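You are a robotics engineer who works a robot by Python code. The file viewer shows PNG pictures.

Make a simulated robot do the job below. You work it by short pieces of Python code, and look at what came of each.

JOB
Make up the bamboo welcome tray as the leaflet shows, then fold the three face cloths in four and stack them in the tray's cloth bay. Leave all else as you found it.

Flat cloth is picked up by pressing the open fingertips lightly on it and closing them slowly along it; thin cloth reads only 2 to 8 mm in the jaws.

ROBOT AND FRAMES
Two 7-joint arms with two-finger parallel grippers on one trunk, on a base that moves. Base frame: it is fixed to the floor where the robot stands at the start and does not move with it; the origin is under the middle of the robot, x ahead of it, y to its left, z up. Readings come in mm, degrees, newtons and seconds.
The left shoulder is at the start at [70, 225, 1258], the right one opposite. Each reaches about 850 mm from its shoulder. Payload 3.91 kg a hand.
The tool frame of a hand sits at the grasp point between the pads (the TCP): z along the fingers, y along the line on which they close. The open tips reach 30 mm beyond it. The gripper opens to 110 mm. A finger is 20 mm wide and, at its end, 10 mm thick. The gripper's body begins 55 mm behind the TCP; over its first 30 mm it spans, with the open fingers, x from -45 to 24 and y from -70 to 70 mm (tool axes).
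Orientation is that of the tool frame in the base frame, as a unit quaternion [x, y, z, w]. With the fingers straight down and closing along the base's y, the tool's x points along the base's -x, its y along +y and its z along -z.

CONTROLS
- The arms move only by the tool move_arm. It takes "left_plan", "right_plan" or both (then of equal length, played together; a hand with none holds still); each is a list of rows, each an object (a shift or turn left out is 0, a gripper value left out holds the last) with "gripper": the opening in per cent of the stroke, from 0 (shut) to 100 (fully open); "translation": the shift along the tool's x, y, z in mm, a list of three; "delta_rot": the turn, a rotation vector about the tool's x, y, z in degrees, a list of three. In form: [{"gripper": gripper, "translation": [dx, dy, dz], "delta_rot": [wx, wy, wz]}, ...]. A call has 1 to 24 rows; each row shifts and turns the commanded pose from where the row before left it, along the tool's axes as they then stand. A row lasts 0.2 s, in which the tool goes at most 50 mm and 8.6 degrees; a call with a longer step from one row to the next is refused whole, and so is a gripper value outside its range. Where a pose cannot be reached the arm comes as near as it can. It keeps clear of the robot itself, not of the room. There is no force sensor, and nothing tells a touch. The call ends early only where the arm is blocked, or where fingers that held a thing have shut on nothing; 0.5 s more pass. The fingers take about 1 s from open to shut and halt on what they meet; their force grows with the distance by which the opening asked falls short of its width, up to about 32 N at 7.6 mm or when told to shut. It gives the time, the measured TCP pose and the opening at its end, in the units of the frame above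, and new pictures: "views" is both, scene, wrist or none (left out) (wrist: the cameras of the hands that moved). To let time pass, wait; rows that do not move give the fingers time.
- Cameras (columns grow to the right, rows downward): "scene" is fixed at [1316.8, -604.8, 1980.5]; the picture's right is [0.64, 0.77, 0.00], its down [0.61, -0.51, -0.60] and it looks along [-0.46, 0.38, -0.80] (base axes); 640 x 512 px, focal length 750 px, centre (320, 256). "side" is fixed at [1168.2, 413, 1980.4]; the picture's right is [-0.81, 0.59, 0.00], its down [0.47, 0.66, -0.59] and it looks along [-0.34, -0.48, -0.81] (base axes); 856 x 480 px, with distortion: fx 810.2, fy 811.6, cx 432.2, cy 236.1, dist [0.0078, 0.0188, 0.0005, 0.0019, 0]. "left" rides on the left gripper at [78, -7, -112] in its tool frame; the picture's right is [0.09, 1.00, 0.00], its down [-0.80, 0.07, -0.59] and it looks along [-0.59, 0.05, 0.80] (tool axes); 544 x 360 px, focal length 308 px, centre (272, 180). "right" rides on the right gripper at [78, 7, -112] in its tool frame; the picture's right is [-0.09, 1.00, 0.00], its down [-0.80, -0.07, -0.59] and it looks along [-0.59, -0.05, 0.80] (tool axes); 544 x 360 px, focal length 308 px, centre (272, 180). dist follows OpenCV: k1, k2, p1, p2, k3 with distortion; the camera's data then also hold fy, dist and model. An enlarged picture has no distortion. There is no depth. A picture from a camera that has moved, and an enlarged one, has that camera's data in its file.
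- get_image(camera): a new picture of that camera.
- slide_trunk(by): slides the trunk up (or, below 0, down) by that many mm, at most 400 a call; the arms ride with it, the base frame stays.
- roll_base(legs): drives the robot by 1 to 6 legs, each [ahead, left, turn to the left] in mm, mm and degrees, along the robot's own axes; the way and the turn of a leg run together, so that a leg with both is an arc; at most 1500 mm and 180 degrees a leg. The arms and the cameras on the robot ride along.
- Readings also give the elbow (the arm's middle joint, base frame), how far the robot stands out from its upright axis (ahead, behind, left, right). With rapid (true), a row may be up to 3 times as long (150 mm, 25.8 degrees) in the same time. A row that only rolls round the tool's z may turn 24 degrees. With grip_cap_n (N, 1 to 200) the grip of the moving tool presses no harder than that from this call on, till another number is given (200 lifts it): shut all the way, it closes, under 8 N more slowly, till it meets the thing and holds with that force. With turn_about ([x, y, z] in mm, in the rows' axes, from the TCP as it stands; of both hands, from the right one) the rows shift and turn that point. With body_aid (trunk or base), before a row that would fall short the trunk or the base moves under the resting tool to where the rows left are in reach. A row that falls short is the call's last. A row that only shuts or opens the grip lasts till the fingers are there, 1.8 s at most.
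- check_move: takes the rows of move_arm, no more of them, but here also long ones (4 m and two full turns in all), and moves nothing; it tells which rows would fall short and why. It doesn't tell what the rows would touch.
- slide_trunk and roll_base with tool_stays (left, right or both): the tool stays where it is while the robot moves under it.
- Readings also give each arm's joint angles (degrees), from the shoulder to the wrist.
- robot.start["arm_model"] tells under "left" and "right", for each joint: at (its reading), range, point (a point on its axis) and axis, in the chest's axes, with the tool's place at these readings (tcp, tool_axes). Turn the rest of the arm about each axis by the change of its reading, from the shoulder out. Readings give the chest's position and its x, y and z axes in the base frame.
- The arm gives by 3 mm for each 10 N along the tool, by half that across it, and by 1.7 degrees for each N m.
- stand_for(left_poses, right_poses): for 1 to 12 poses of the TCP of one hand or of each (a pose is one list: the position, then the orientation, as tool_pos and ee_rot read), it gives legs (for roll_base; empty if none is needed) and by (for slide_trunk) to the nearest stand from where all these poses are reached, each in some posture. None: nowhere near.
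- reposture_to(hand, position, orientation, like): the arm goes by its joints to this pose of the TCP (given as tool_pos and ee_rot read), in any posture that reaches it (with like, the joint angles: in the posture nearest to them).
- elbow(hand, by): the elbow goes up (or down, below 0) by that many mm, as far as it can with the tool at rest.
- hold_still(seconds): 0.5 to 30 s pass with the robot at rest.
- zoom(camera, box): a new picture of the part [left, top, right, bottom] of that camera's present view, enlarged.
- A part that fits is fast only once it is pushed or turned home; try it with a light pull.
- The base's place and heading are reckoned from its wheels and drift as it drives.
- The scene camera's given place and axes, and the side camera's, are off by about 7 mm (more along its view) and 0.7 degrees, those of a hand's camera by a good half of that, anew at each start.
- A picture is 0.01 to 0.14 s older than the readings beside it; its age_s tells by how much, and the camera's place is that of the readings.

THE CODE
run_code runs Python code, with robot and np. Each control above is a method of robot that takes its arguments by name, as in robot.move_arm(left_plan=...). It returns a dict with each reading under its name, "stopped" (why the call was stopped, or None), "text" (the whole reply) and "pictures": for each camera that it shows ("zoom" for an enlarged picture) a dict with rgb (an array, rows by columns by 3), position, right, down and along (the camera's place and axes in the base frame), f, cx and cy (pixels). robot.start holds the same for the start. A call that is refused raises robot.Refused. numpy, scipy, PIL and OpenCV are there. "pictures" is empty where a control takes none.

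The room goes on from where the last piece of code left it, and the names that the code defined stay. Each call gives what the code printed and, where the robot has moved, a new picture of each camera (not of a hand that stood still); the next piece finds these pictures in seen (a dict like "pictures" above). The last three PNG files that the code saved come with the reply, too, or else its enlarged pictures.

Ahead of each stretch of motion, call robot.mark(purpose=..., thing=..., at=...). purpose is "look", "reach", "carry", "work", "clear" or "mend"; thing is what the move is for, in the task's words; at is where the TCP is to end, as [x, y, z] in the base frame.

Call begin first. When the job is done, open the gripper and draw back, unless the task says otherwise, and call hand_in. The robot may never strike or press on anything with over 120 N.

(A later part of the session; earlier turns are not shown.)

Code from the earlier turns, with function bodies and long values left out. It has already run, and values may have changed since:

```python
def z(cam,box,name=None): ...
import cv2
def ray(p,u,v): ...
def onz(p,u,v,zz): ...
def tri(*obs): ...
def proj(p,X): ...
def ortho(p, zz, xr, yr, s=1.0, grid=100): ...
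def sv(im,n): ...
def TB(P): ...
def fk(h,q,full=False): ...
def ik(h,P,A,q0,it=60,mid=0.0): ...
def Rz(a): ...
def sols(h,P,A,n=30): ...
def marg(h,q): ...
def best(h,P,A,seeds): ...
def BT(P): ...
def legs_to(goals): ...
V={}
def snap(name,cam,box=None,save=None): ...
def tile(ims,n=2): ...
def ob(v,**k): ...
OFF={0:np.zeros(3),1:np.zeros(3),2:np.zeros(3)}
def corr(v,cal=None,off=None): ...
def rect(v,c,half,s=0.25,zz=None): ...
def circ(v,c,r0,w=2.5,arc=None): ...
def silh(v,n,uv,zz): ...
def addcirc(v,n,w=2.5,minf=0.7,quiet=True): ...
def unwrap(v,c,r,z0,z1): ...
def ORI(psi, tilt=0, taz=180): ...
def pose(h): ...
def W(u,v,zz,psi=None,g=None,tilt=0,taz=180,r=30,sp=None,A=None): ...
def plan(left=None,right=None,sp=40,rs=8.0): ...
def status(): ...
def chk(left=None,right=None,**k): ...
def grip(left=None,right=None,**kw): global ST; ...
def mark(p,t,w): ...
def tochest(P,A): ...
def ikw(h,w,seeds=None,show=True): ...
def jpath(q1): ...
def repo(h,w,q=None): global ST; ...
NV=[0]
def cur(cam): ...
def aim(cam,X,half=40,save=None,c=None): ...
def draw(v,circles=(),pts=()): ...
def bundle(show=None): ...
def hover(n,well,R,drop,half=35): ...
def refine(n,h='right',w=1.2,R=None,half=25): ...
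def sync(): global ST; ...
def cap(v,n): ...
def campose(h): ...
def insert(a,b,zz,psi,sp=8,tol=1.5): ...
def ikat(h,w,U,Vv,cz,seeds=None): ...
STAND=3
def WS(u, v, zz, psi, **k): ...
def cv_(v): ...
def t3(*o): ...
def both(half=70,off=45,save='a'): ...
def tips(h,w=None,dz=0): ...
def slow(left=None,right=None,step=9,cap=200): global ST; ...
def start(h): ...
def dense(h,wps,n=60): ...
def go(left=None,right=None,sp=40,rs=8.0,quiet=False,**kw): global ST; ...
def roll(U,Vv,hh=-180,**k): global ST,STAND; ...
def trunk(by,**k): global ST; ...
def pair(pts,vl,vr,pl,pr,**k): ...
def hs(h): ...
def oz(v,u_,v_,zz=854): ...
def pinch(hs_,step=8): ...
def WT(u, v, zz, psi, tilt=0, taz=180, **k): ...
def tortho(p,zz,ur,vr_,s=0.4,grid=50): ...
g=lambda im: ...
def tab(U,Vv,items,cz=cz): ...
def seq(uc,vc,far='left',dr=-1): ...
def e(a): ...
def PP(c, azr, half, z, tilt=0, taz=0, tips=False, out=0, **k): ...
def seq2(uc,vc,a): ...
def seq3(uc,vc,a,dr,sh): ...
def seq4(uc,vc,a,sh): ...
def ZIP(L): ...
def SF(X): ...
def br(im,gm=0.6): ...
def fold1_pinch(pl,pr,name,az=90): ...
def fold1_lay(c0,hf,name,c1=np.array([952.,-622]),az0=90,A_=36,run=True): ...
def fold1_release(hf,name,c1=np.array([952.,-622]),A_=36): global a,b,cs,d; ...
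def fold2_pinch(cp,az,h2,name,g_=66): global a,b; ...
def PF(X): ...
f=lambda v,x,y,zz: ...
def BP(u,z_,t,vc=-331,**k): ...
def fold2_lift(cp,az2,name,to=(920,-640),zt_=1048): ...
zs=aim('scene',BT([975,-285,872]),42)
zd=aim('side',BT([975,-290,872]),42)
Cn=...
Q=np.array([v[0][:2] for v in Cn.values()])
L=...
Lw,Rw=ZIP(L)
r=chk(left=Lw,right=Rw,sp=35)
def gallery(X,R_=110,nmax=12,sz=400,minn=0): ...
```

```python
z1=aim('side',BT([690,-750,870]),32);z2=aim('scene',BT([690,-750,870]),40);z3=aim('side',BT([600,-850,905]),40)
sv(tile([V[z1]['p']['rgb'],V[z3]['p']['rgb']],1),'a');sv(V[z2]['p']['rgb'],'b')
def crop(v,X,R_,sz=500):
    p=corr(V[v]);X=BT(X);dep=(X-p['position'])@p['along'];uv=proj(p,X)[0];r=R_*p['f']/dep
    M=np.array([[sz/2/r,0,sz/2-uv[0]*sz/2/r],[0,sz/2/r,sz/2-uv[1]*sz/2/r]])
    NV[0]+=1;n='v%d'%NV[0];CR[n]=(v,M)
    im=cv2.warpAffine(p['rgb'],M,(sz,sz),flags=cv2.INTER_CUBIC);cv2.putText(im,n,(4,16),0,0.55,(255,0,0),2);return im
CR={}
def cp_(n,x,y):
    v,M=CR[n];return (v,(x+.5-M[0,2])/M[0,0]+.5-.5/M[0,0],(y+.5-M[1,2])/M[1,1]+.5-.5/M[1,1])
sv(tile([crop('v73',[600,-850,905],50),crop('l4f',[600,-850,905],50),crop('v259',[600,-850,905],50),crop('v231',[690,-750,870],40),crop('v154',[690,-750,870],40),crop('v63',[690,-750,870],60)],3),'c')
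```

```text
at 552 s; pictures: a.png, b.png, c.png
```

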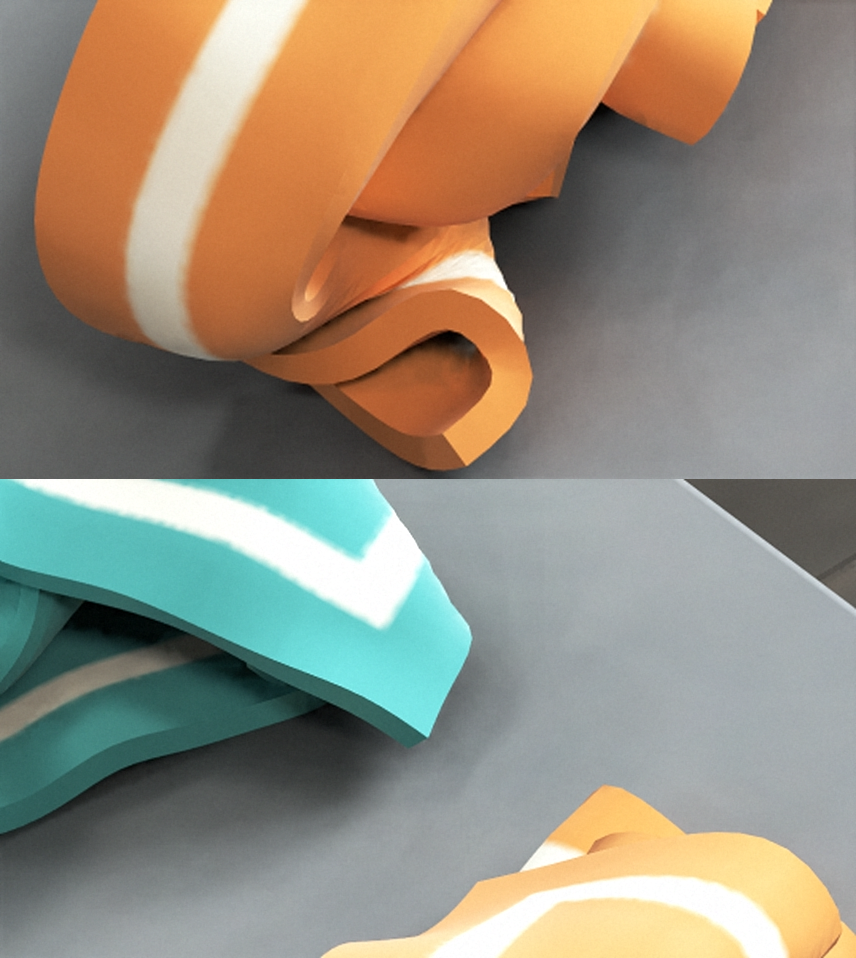

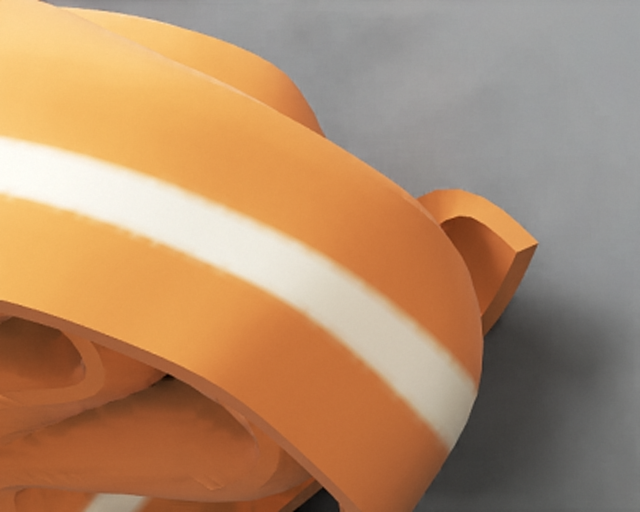

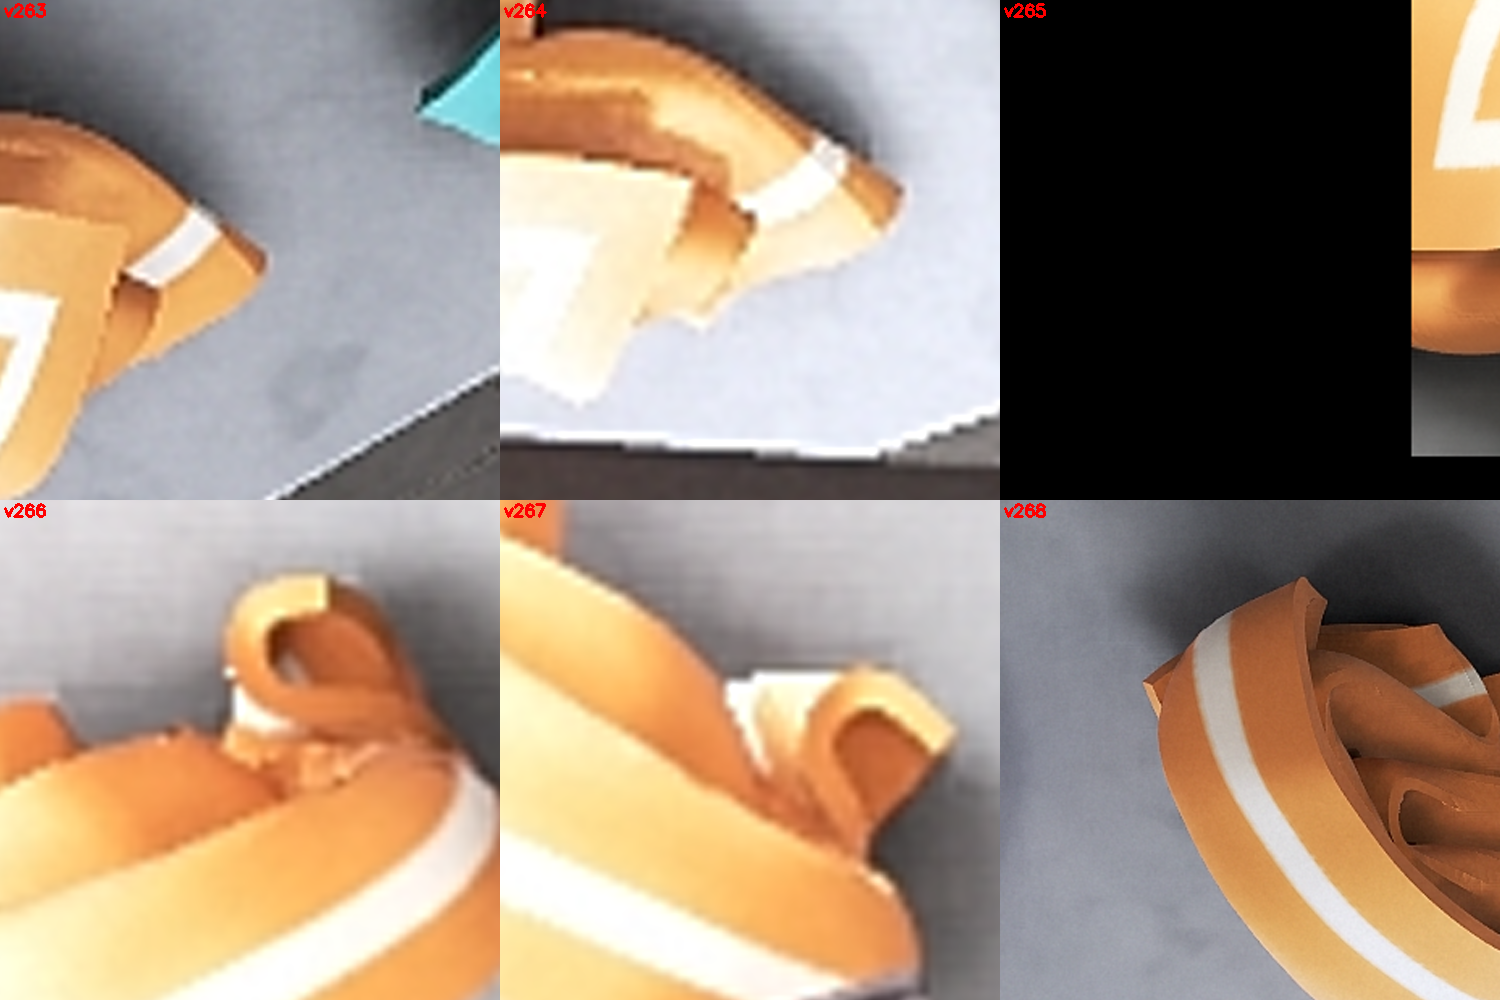

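```python
A0=t3(cp_('v263',127,233),cp_('v264',195,180),(z3,475,882-479));print('A',A0)
print('As',t3(cp_('v263',57,298),cp_('v264',98,235),cp_('v265',436,166)))
print('B outer',t3((z1,465,466),(z2,538,245),cp_('v267',457,232),cp_('v266',328,76)))
print('B inner',t3((z1,446,434),(z2,518,253),cp_('v267',436,255)))
print('loop top',t3((z1,460,290),cp_('v266',228,150)),t3((z1,530,375),cp_('v266',245,95)))
print('edge',t3((z1,330,380),cp_('v266',390,215)))
print('band near tip',t3(cp_('v268',302,77),(z2,345,511)))
sv(tile([tortho(cv_('v73'),905,(540,760),(-900,-700),0.35),tortho(cv_('v257'),880,(540,760),(-900,-700),0.35)]),'a')
```

```text
A (array([ 605.4, -836.1,  883.4]), np.float64(0.5))
As (array([ 607.6, -816.5,  893.6]), np.float64(1.1))
B outer (array([ 707.1, -726. ,  857.2]), np.float64(1.3))
B inner (array([ 707.3, -728.9,  862. ]), np.float64(1.1))
loop top (array([ 697.8, -730.2,  876.6]), np.float64(3.8)) (array([ 687.2, -736.3,  850.9]), np.float64(1.3))
edge (array([ 708.6, -752.9,  856.8]), np.float64(1.3))
band near tip (array([ 717.9, -770.6,  848.9]), np.float64(4.2))
at 552 s; pictures: a.png
```

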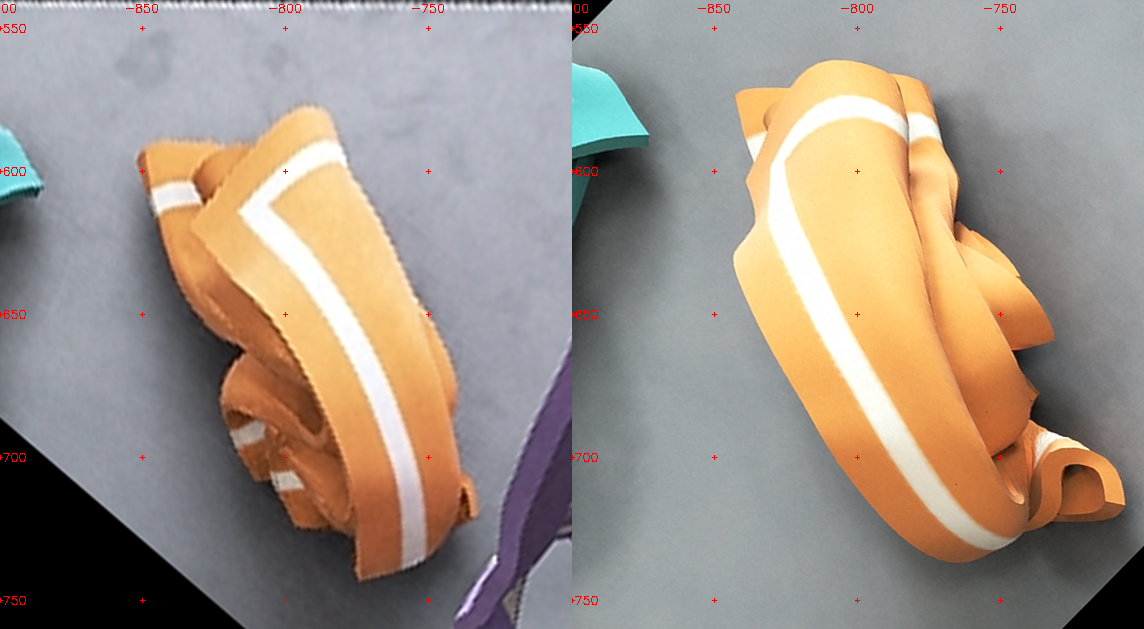

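```python
for U,Vv in ((1202,-735),(1202,-755)):
  for c_ in (1413,1370,1330):
    print(U,Vv,c_,[None if x is None else x[1] for x in (
      ikat('left',WT(607,-826,882,-100,22,80),U,Vv,c_),ikat('left',WT(607,-826,882,-100,24,105),U,Vv,c_),ikat('left',WT(607,-850,950,-100,24,105),U,Vv,c_),
      ikat('right',WT(703,-733,853,30,10,210),U,Vv,c_),ikat('right',WT(703,-733,853,90,10,270),U,Vv,c_),ikat('right',WT(703,-733,853,210,10,270),U,Vv,c_),
      ikat('left',WT(830,-840,1150,-100,0,0),U,Vv,c_),ikat('right',WT(830,-620,1150,90,0,0),U,Vv,c_))])
```

```text
1202 -735 1413 [20, 42, 37, 28, 29, 30, 15, 14]
1202 -735 1370 [31, 39, 34, 23, 26, 29, 14, 13]
1202 -735 1330 [28, 36, 31, 19, 24, 27, 13, 12]
1202 -755 1413 [20, 39, 37, 28, 29, 33, 16, 13]
1202 -755 1370 [31, 39, 34, 23, 26, 30, 15, 12]
1202 -755 1330 [28, 36, 31, 19, 24, 27, 14, 10]
at 552 s; pictures: none, as the robot has not moved
```

```python
mark('reach','orange face cloth',BT([607,-835,910]))
roll(1204,-742)
Lw=[WT(700,-850,1010,-95,12,100,g=50,r=40),WT(613,-850,945,-100,24,100,g=50)]
Rw=[WT(770,-680,1000,70,8,255,g=44,r=40),WT(716,-716,935,45,10,235,g=44)]
r=chk(left=Lw,right=Rw,sp=35)
if 'every row' in r['text']:
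    go(left=Lw,right=Rw,sp=35)
    za=aim('left',BT([607,-826,885]),50);zb=aim('right',BT([703,-735,865]),50);a=hs('left');b=hs('right')
    sv(cv2.resize(V[za]['p']['rgb'],None,fx=2,fy=2),'a');sv(cv2.resize(V[zb]['p']['rgb'],None,fx=2,fy=2),'b')
```

```text
base [1200.3 -748.2] -171.4 None
8 rows: every row is in reach
left 8 rows, err [-0.4  0.3  0.2] w 49.9
right 8 rows, err [0.8 0.3 0.3] w 44.3
at 557 s; pictures: scene, right, left, side, a.png, b.png
```

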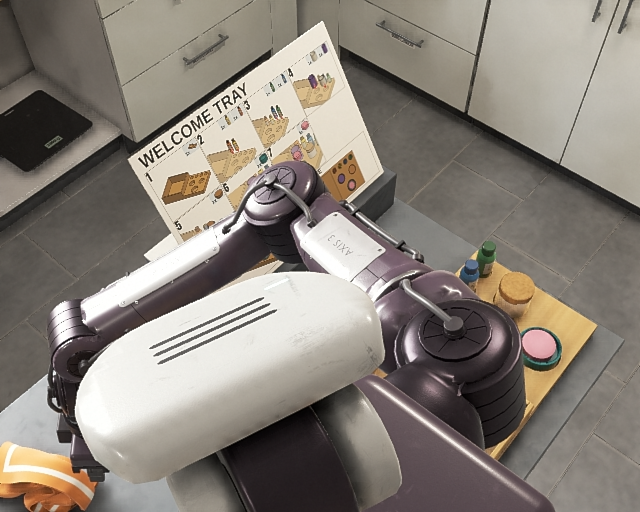

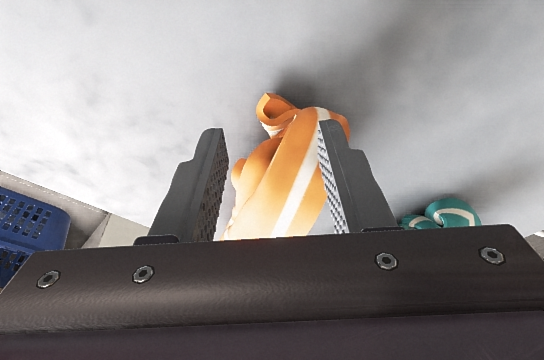

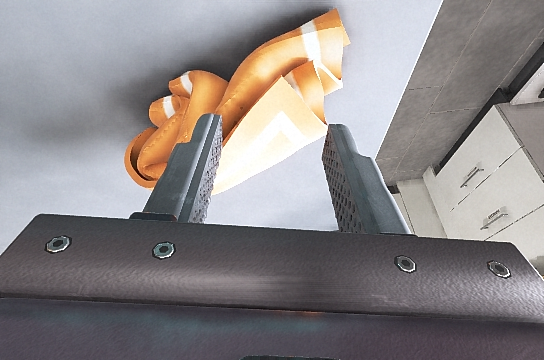

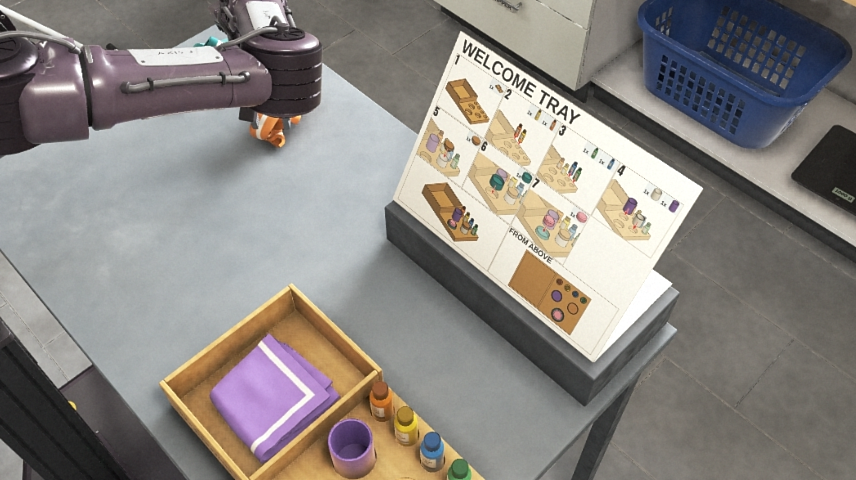

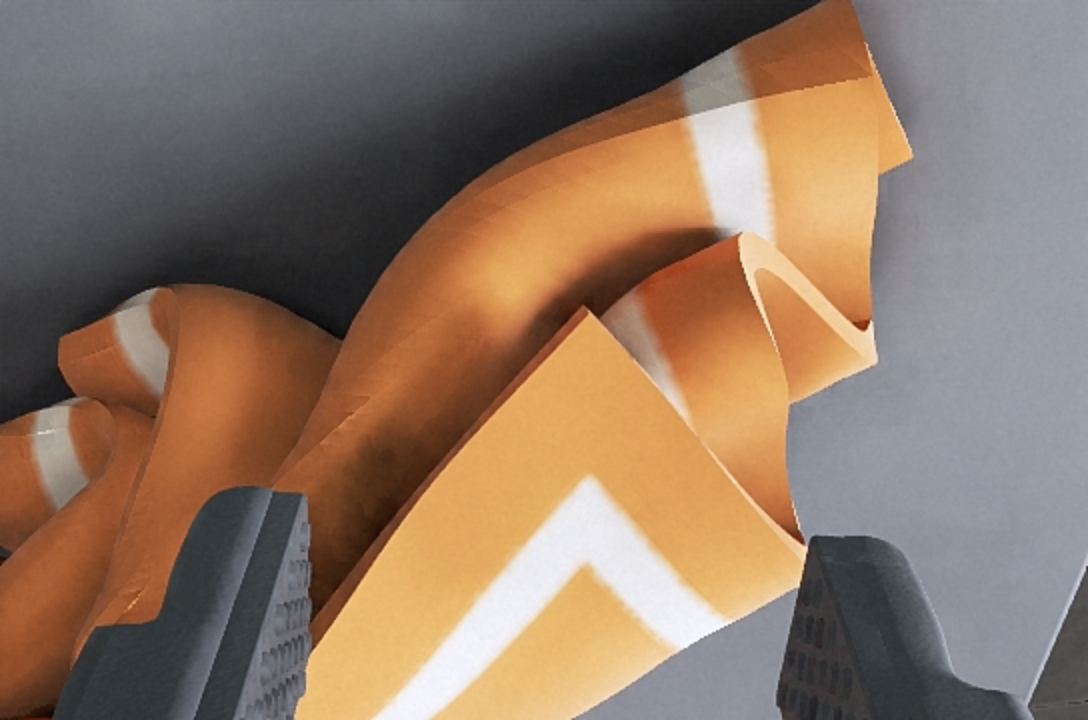

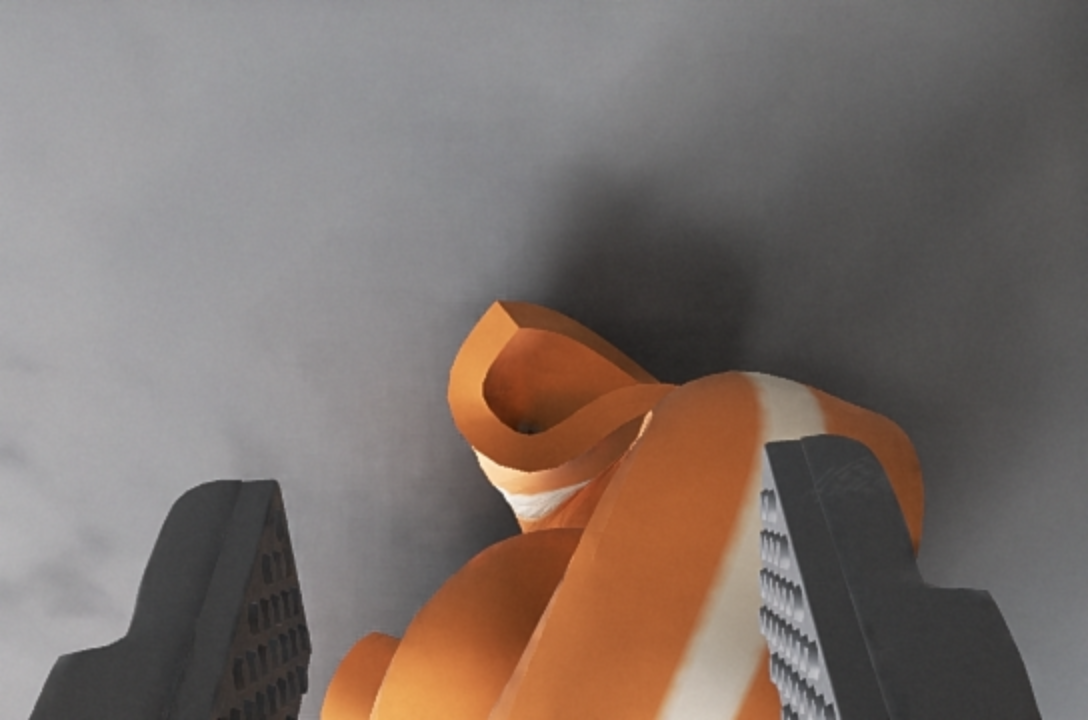

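```python
print('A',t3((za,589/2,311/2),cp_('v263',127,233),cp_('v264',195,180),(z3,475,403)),oz(za,589/2,311/2,883.4))
print('As',t3((za,589/2,476/2),cp_('v263',57,298),cp_('v264',98,235),cp_('v265',436,166)),oz(za,589/2,476/2,893.6))
print('pleat tip',t3((za,742/2,235/2),cp_('v263',158,293),cp_('v264',255,218)))
print('B',t3((zb,499/2,301/2),(z1,465,466),(z2,538,245)),oz(zb,499/2,301/2,857.2))
print('Bin',t3((zb,519/2,328/2),(z1,446,434),(z2,518,253)))
print('loop',t3((zb,450/2,400/2),(z1,532,375)),t3((zb,530/2,470/2),(z1,450,290)),t3((zb,640/2,385/2),(z1,335,382)))
print('stripe',t3((zb,535/2,508/2),(z1,465,265)))
```

```text
A (array([ 604.1, -835.6,  883.6]), np.float64(3.9)) [ 600.6 -832.7  883.4]
As (array([ 606.2, -815.9,  893.9]), np.float64(4.3)) [ 602.7 -811.6  893.6]
pleat tip (array([ 581.3, -835.1,  872.7]), np.float64(3.7))
B (array([ 705.5, -725.9,  857.6]), np.float64(2.2)) [ 703.  -726.8  857.2]
Bin (array([ 705.6, -729.1,  861.4]), np.float64(2.2))
loop (array([ 689.8, -729.5,  861.5]), np.float64(1.4)) (array([ 692.5, -741.7,  870.7]), np.float64(1.4)) (array([ 705.4, -753.9,  852.8]), np.float64(1.5))
stripe (array([ 684.6, -749.9,  864. ]), np.float64(1.7))
at 557 s; pictures: none, as the robot has not moved
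```

```python
pa=np.array([601.7,-821,885.]);ua=np.array([0,-np.sin(np.radians(24)),np.cos(np.radians(24))])
pb=np.array([698,-734,855.5])
Lw=[WT(*(pa+25*ua),-96,24,92,g=46,r=10),WT(*pa,-96,24,92,g=46,sp=10)]
Rw=[WT(*(pb+[6,8,35]),41,10,240,g=36,r=10),WT(*pb,41,10,240,g=36,sp=10)]
r=chk(left=Lw,right=Rw,sp=20)
if 'every row' in r['text']:
    mark('reach','orange face cloth',Lw[-1])
    go(left=Lw,right=Rw,sp=20)
    za=aim('left',BT(pa),40);zb=aim('right',BT(pb+[0,0,8]),40)
    sv(cv2.resize(V[za]['p']['rgb'],None,fx=2,fy=2),'a');sv(cv2.resize(V[zb]['p']['rgb'],None,fx=2,fy=2),'b')
```

```text
8 rows: every row is in reach
left 8 rows, err [ 0.2 -0.1  0.9] w 46.1
right 8 rows, err [-0.9  0.6  4.8] w 36.2
at 561 s; pictures: scene, right, left, side, a.png, b.png
```

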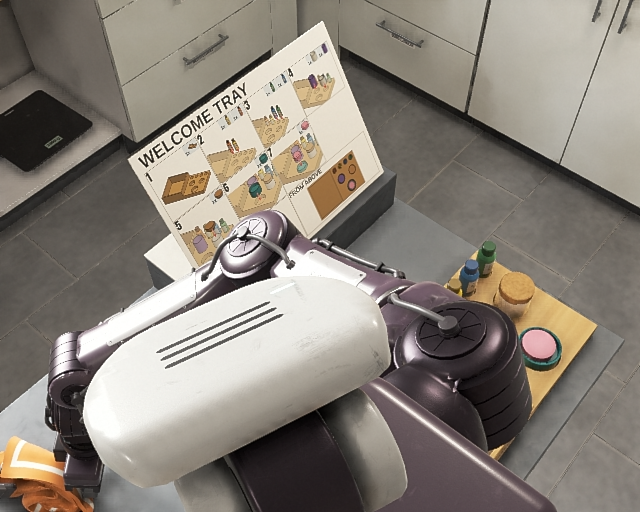

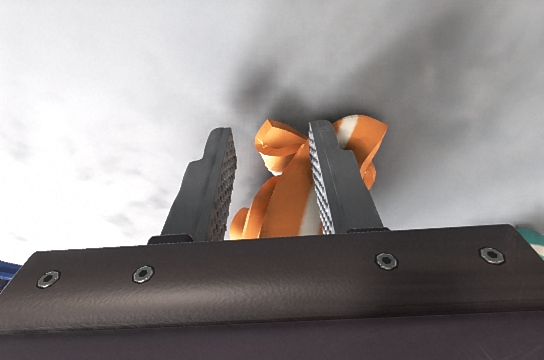

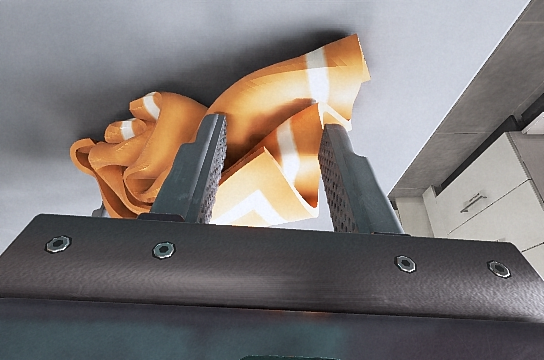

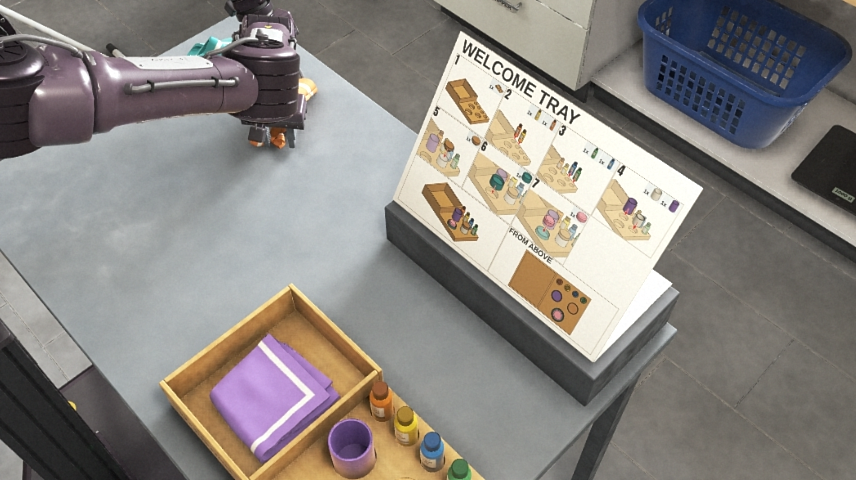

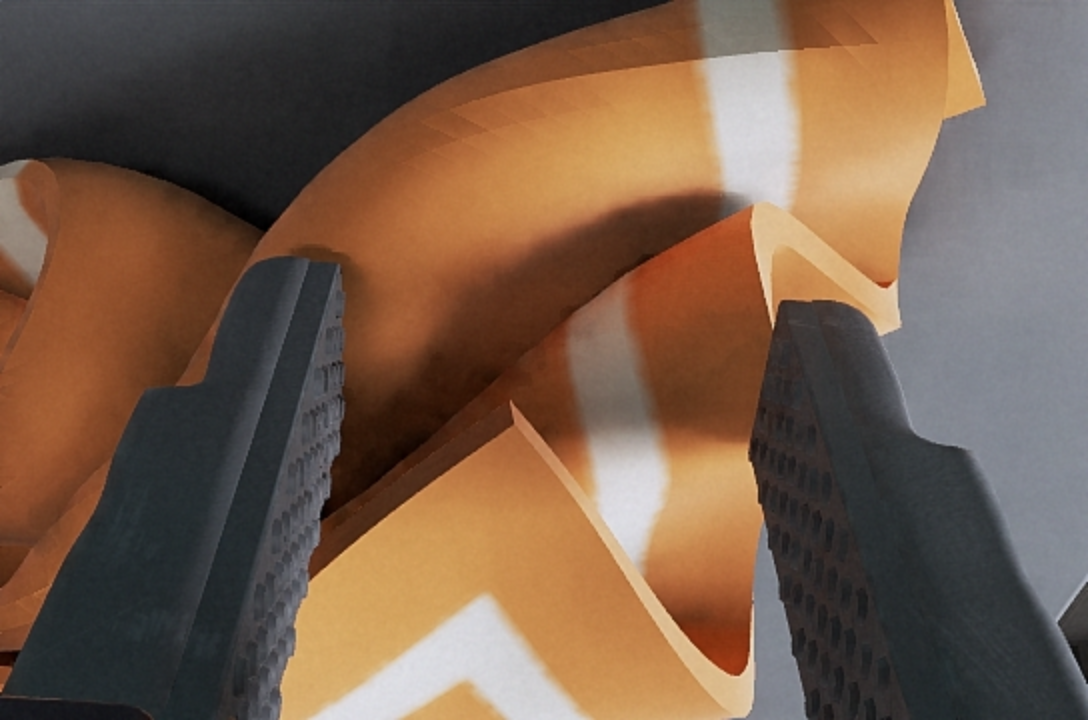

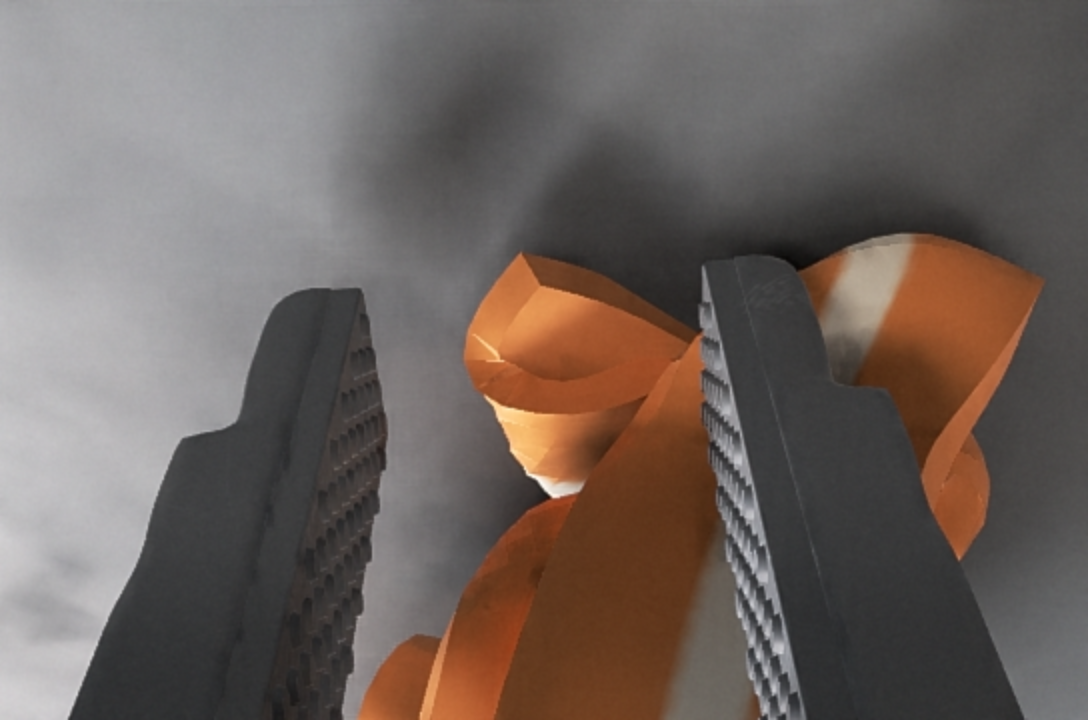

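```python
n_=e(131);pb2=np.r_[pb[:2]+9*n_+2*e(41),857.5]
Rw=[WT(*(pb+np.r_[3*n_,24]),41,10,240,g=33,r=5),WT(*(pb2+[0,0,22]),41,12,270,g=28,r=5),WT(*pb2,41,12,270,g=28,sp=8)]
mark('mend','orange face cloth',Rw[-1])
go(right=Rw,sp=12)
za=aim('left',BT(pa),40);zb=aim('right',BT(pb+[0,0,8]),40);zd=aim('side',BT([600,-815,895]),35);zs=aim('scene',BT([610,-800,895]),45)
sv(cv2.resize(V[za]['p']['rgb'],None,fx=2,fy=2),'a');sv(cv2.resize(V[zb]['p']['rgb'],None,fx=2,fy=2),'b');sv(tile([V[zd]['p']['rgb'],V[zs]['p']['rgb']]),'c')
```

```text
right 7 rows, err [-0.6  0.3  1.1] w 28.5
at 562 s; pictures: scene, right, side, a.png, b.png, c.png
```

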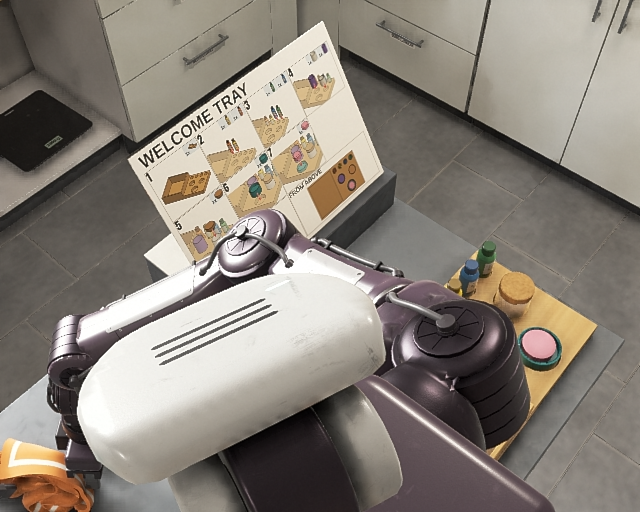

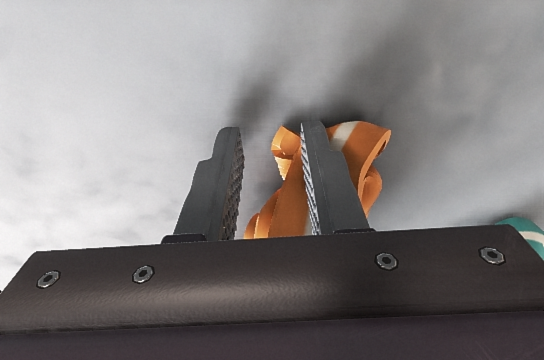

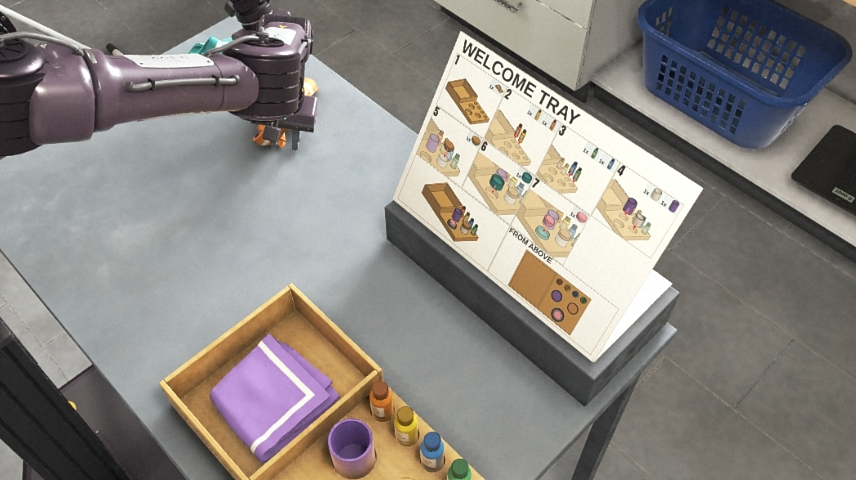

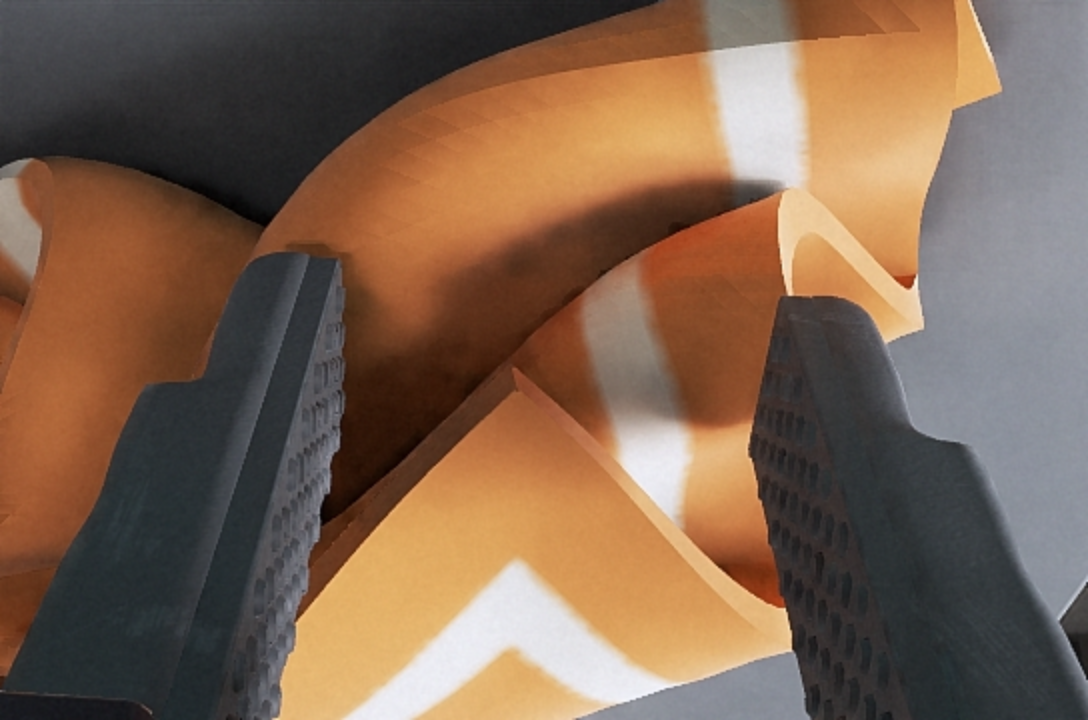

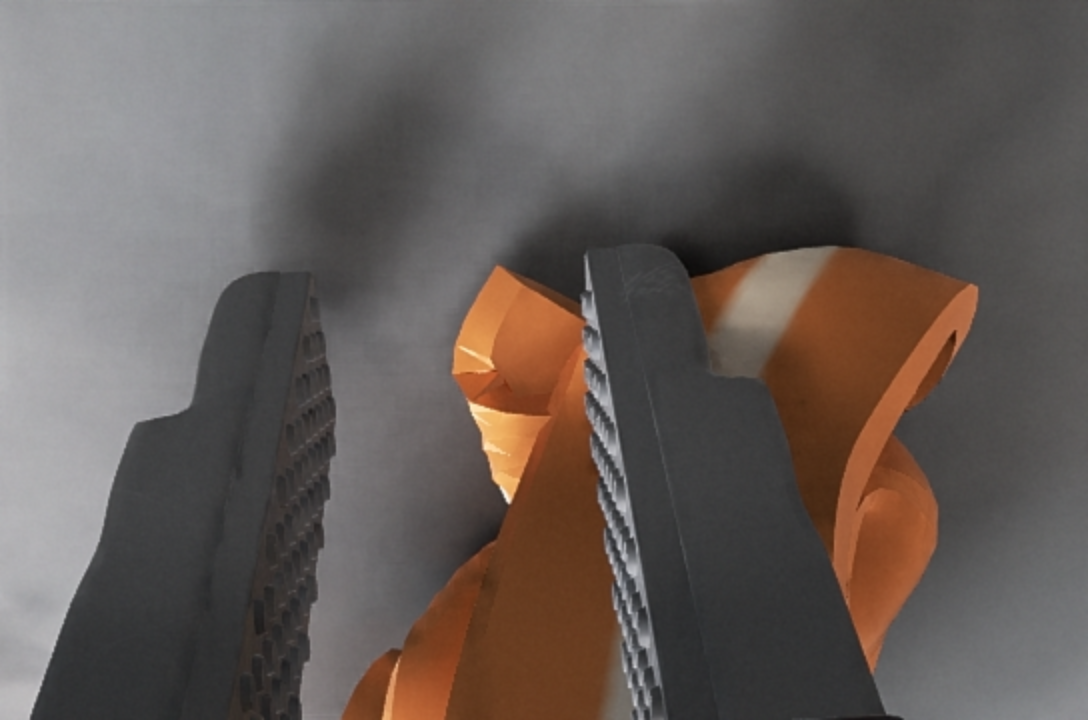

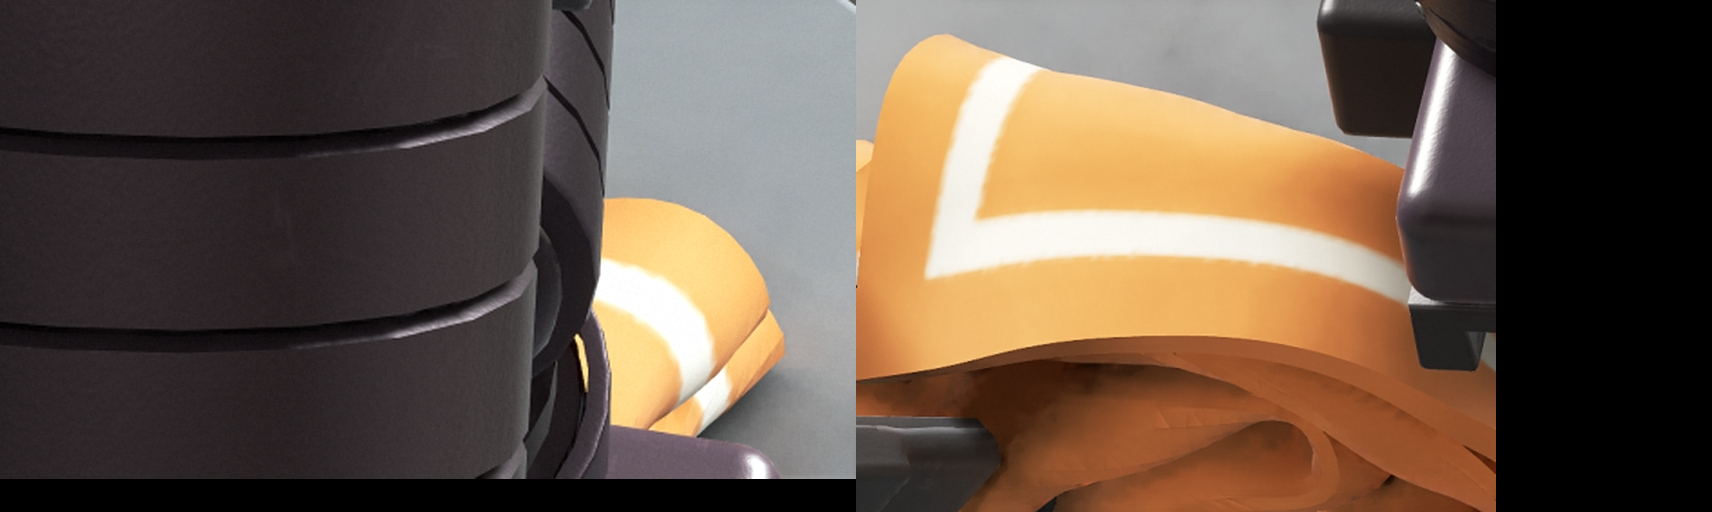

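```python
def TF(h,X):
    X=np.array(X[0] if isinstance(X,tuple) else X);P,A=pose(h);return np.round(A.T@(BT(X)-P)-[0,0,30],1)
Xs=t3((za,517/2,562/2),(zs,927-856,277));print(Xs,TF('left',Xs))
P,A=pose('left');tips=[P+A@np.array([x,y,30]) for x in (-10,10) for y in (-23,23)]
sv(tile([draw(zs,pts=tips)]),'a')
z9=aim('scene',BT([620,-820,885]),60);sv(draw(z9,pts=tips),'b')
p=cv_(za)
for zz in (885,890,895,900): print(zz,oz(za,519/2,388/2,zz),TF('left',oz(za,519/2,388/2,zz)),np.linalg.norm(oz(za,519/2,388/2,zz)-Xs[0]))
```

```text
(array([ 607.6, -805.5,  900.1]), np.float64(2.6)) [-21.   -3.7  -7.3]
885 [ 604.7 -816.2  885. ] [-4.9 -2.6  2.3] 18.72489709561367
890 [ 604.6 -823.   890. ] [-0.7 -2.8 -5.1] 20.398490625085426
895 [ 604.5 -829.8  895. ] [  3.4  -3.1 -12.4] 24.989697788317084
900 [ 604.4 -836.6  900. ] [  7.6  -3.3 -19.8] 31.2375014773986
at 562 s; pictures: a.png, b.png
```

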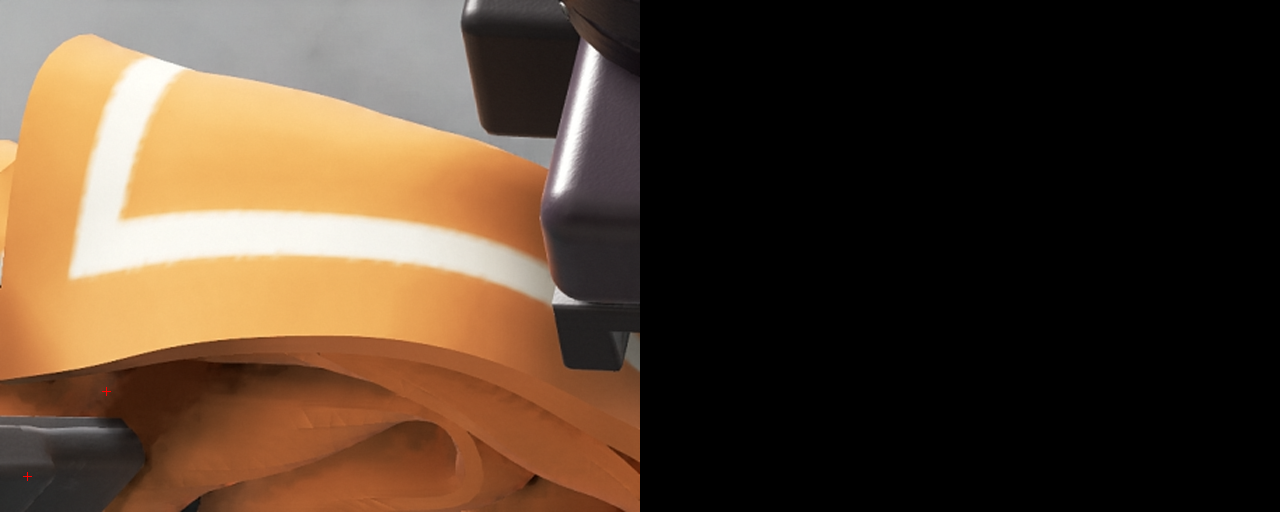

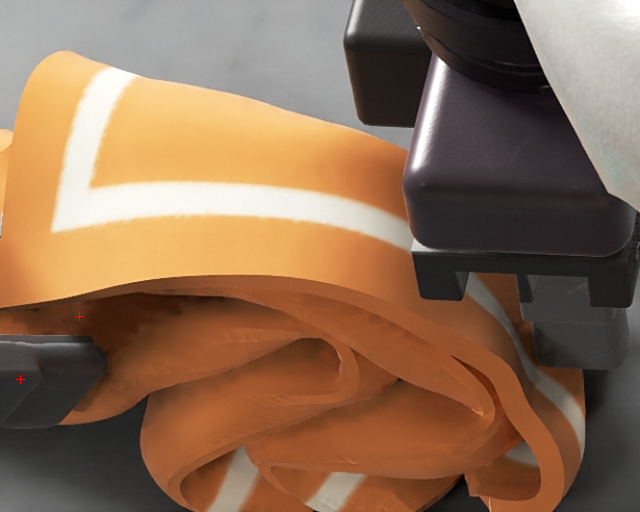

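```python
Rw=[WT(*(pb2+[8,6,6]),41,12,270,g=28,r=5),WT(*(pb2+[30,25,70]),41,8,270,g=40)]
mark('mend','orange face cloth',Rw[-1])
go(right=Rw,sp=20)
za=aim('left',BT(pa),40);z9=aim('scene',BT([650,-790,885]),70)
sv(cv2.resize(V[za]['p']['rgb'],None,fx=2,fy=2),'a');sv(V[z9]['p']['rgb'],'b')
```

```text
right 6 rows, err [ 0.2  0.1 -0.5] w 38.4
at 564 s; pictures: scene, right, side, a.png, b.png
```

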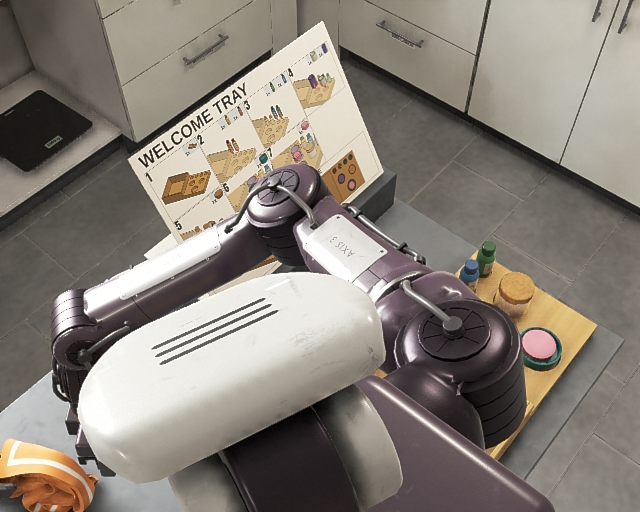

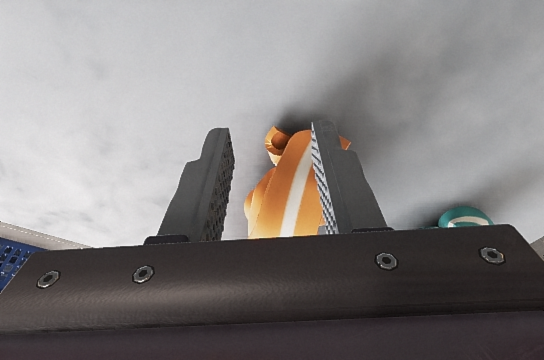

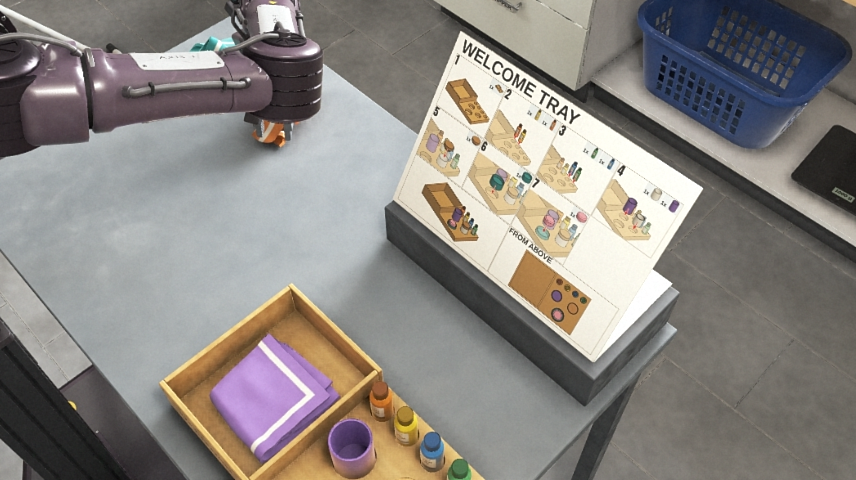

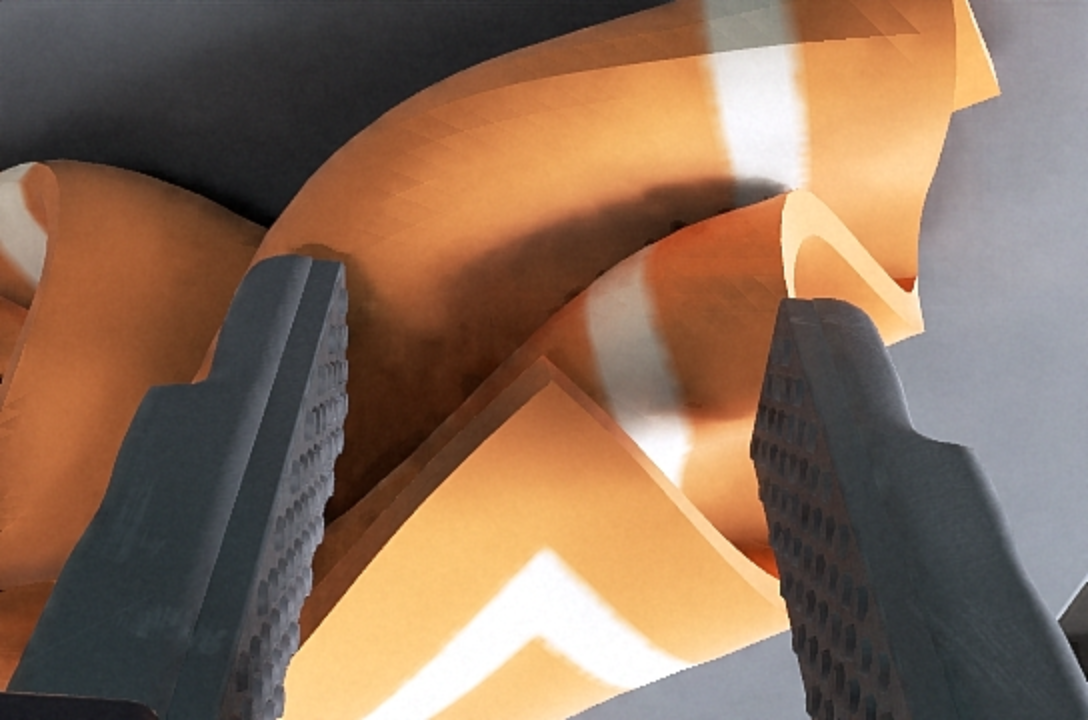

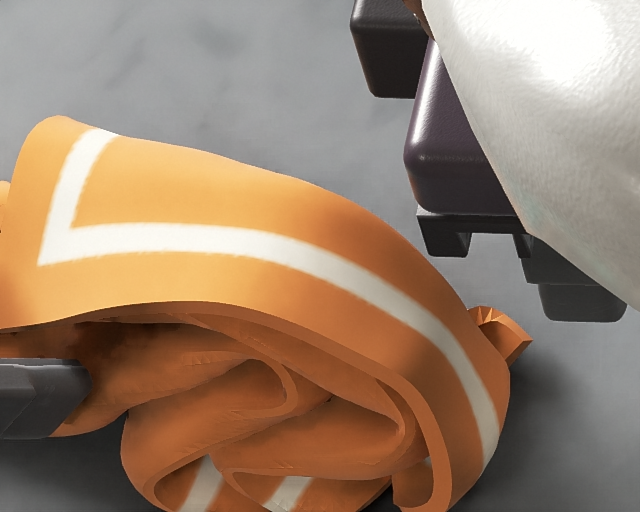

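```python
print(OFF[STAND],STAND)
def shifted(v,duv):
    p=dict(cv_(v));p['position']=p['position']+BT([duv[0],duv[1],0]);return p
Xs=t3((za,545/2,548/2),(shifted(z9,(-4.6,3)),39,264));print(Xs,TF('left',Xs))
for zz in (887,890,893): X=oz(za,551/2,380/2,zz);print(zz,X,TF('left',X),np.linalg.norm(X-Xs[0]))
```

```text
[0. 0. 0.] 8
(array([ 602.3, -803.5,  898.8]), np.float64(0.1)) [-21.7   1.5  -5.1]
887 [ 601.1 -820.5  887. ] [-1.4  0.5 -1.3] 20.68845364530825
890 [ 601.2 -824.5  890. ] [ 1.   0.2 -5.7] 22.79101193903461
893 [ 601.2 -828.5  893. ] [  3.5   0.  -10.1] 25.71684594338671
at 564 s; pictures: none, as the robot has not moved
```

```python
def TW(h,dx,**k):
    P,A=start(h);return dict(P=P+A@np.array(dx,float),A=A,g=k.get('g'),r=k.get('r',5),sp=k.get('sp'))
Lw=[TW('left',[-8.5,0,-1])]
mark('reach','orange face cloth',Lw[-1])
go(left=Lw,sp=8);pinch(['left'])
za=aim('left',BT(pa),40);z9=aim('scene',BT([650,-790,885]),70)
sv(cv2.resize(V[za]['p']['rgb'],None,fx=2,fy=2),'a');sv(V[z9]['p']['rgb'],'b')
```

```text
left 2 rows, err [ 0.6 -0.   0.3] w 46.1
left width 14.1 [ 603.6 -825.6  917.6] None
left width 6.6 None
at 573 s; pictures: scene, left, side, a.png, b.png
```

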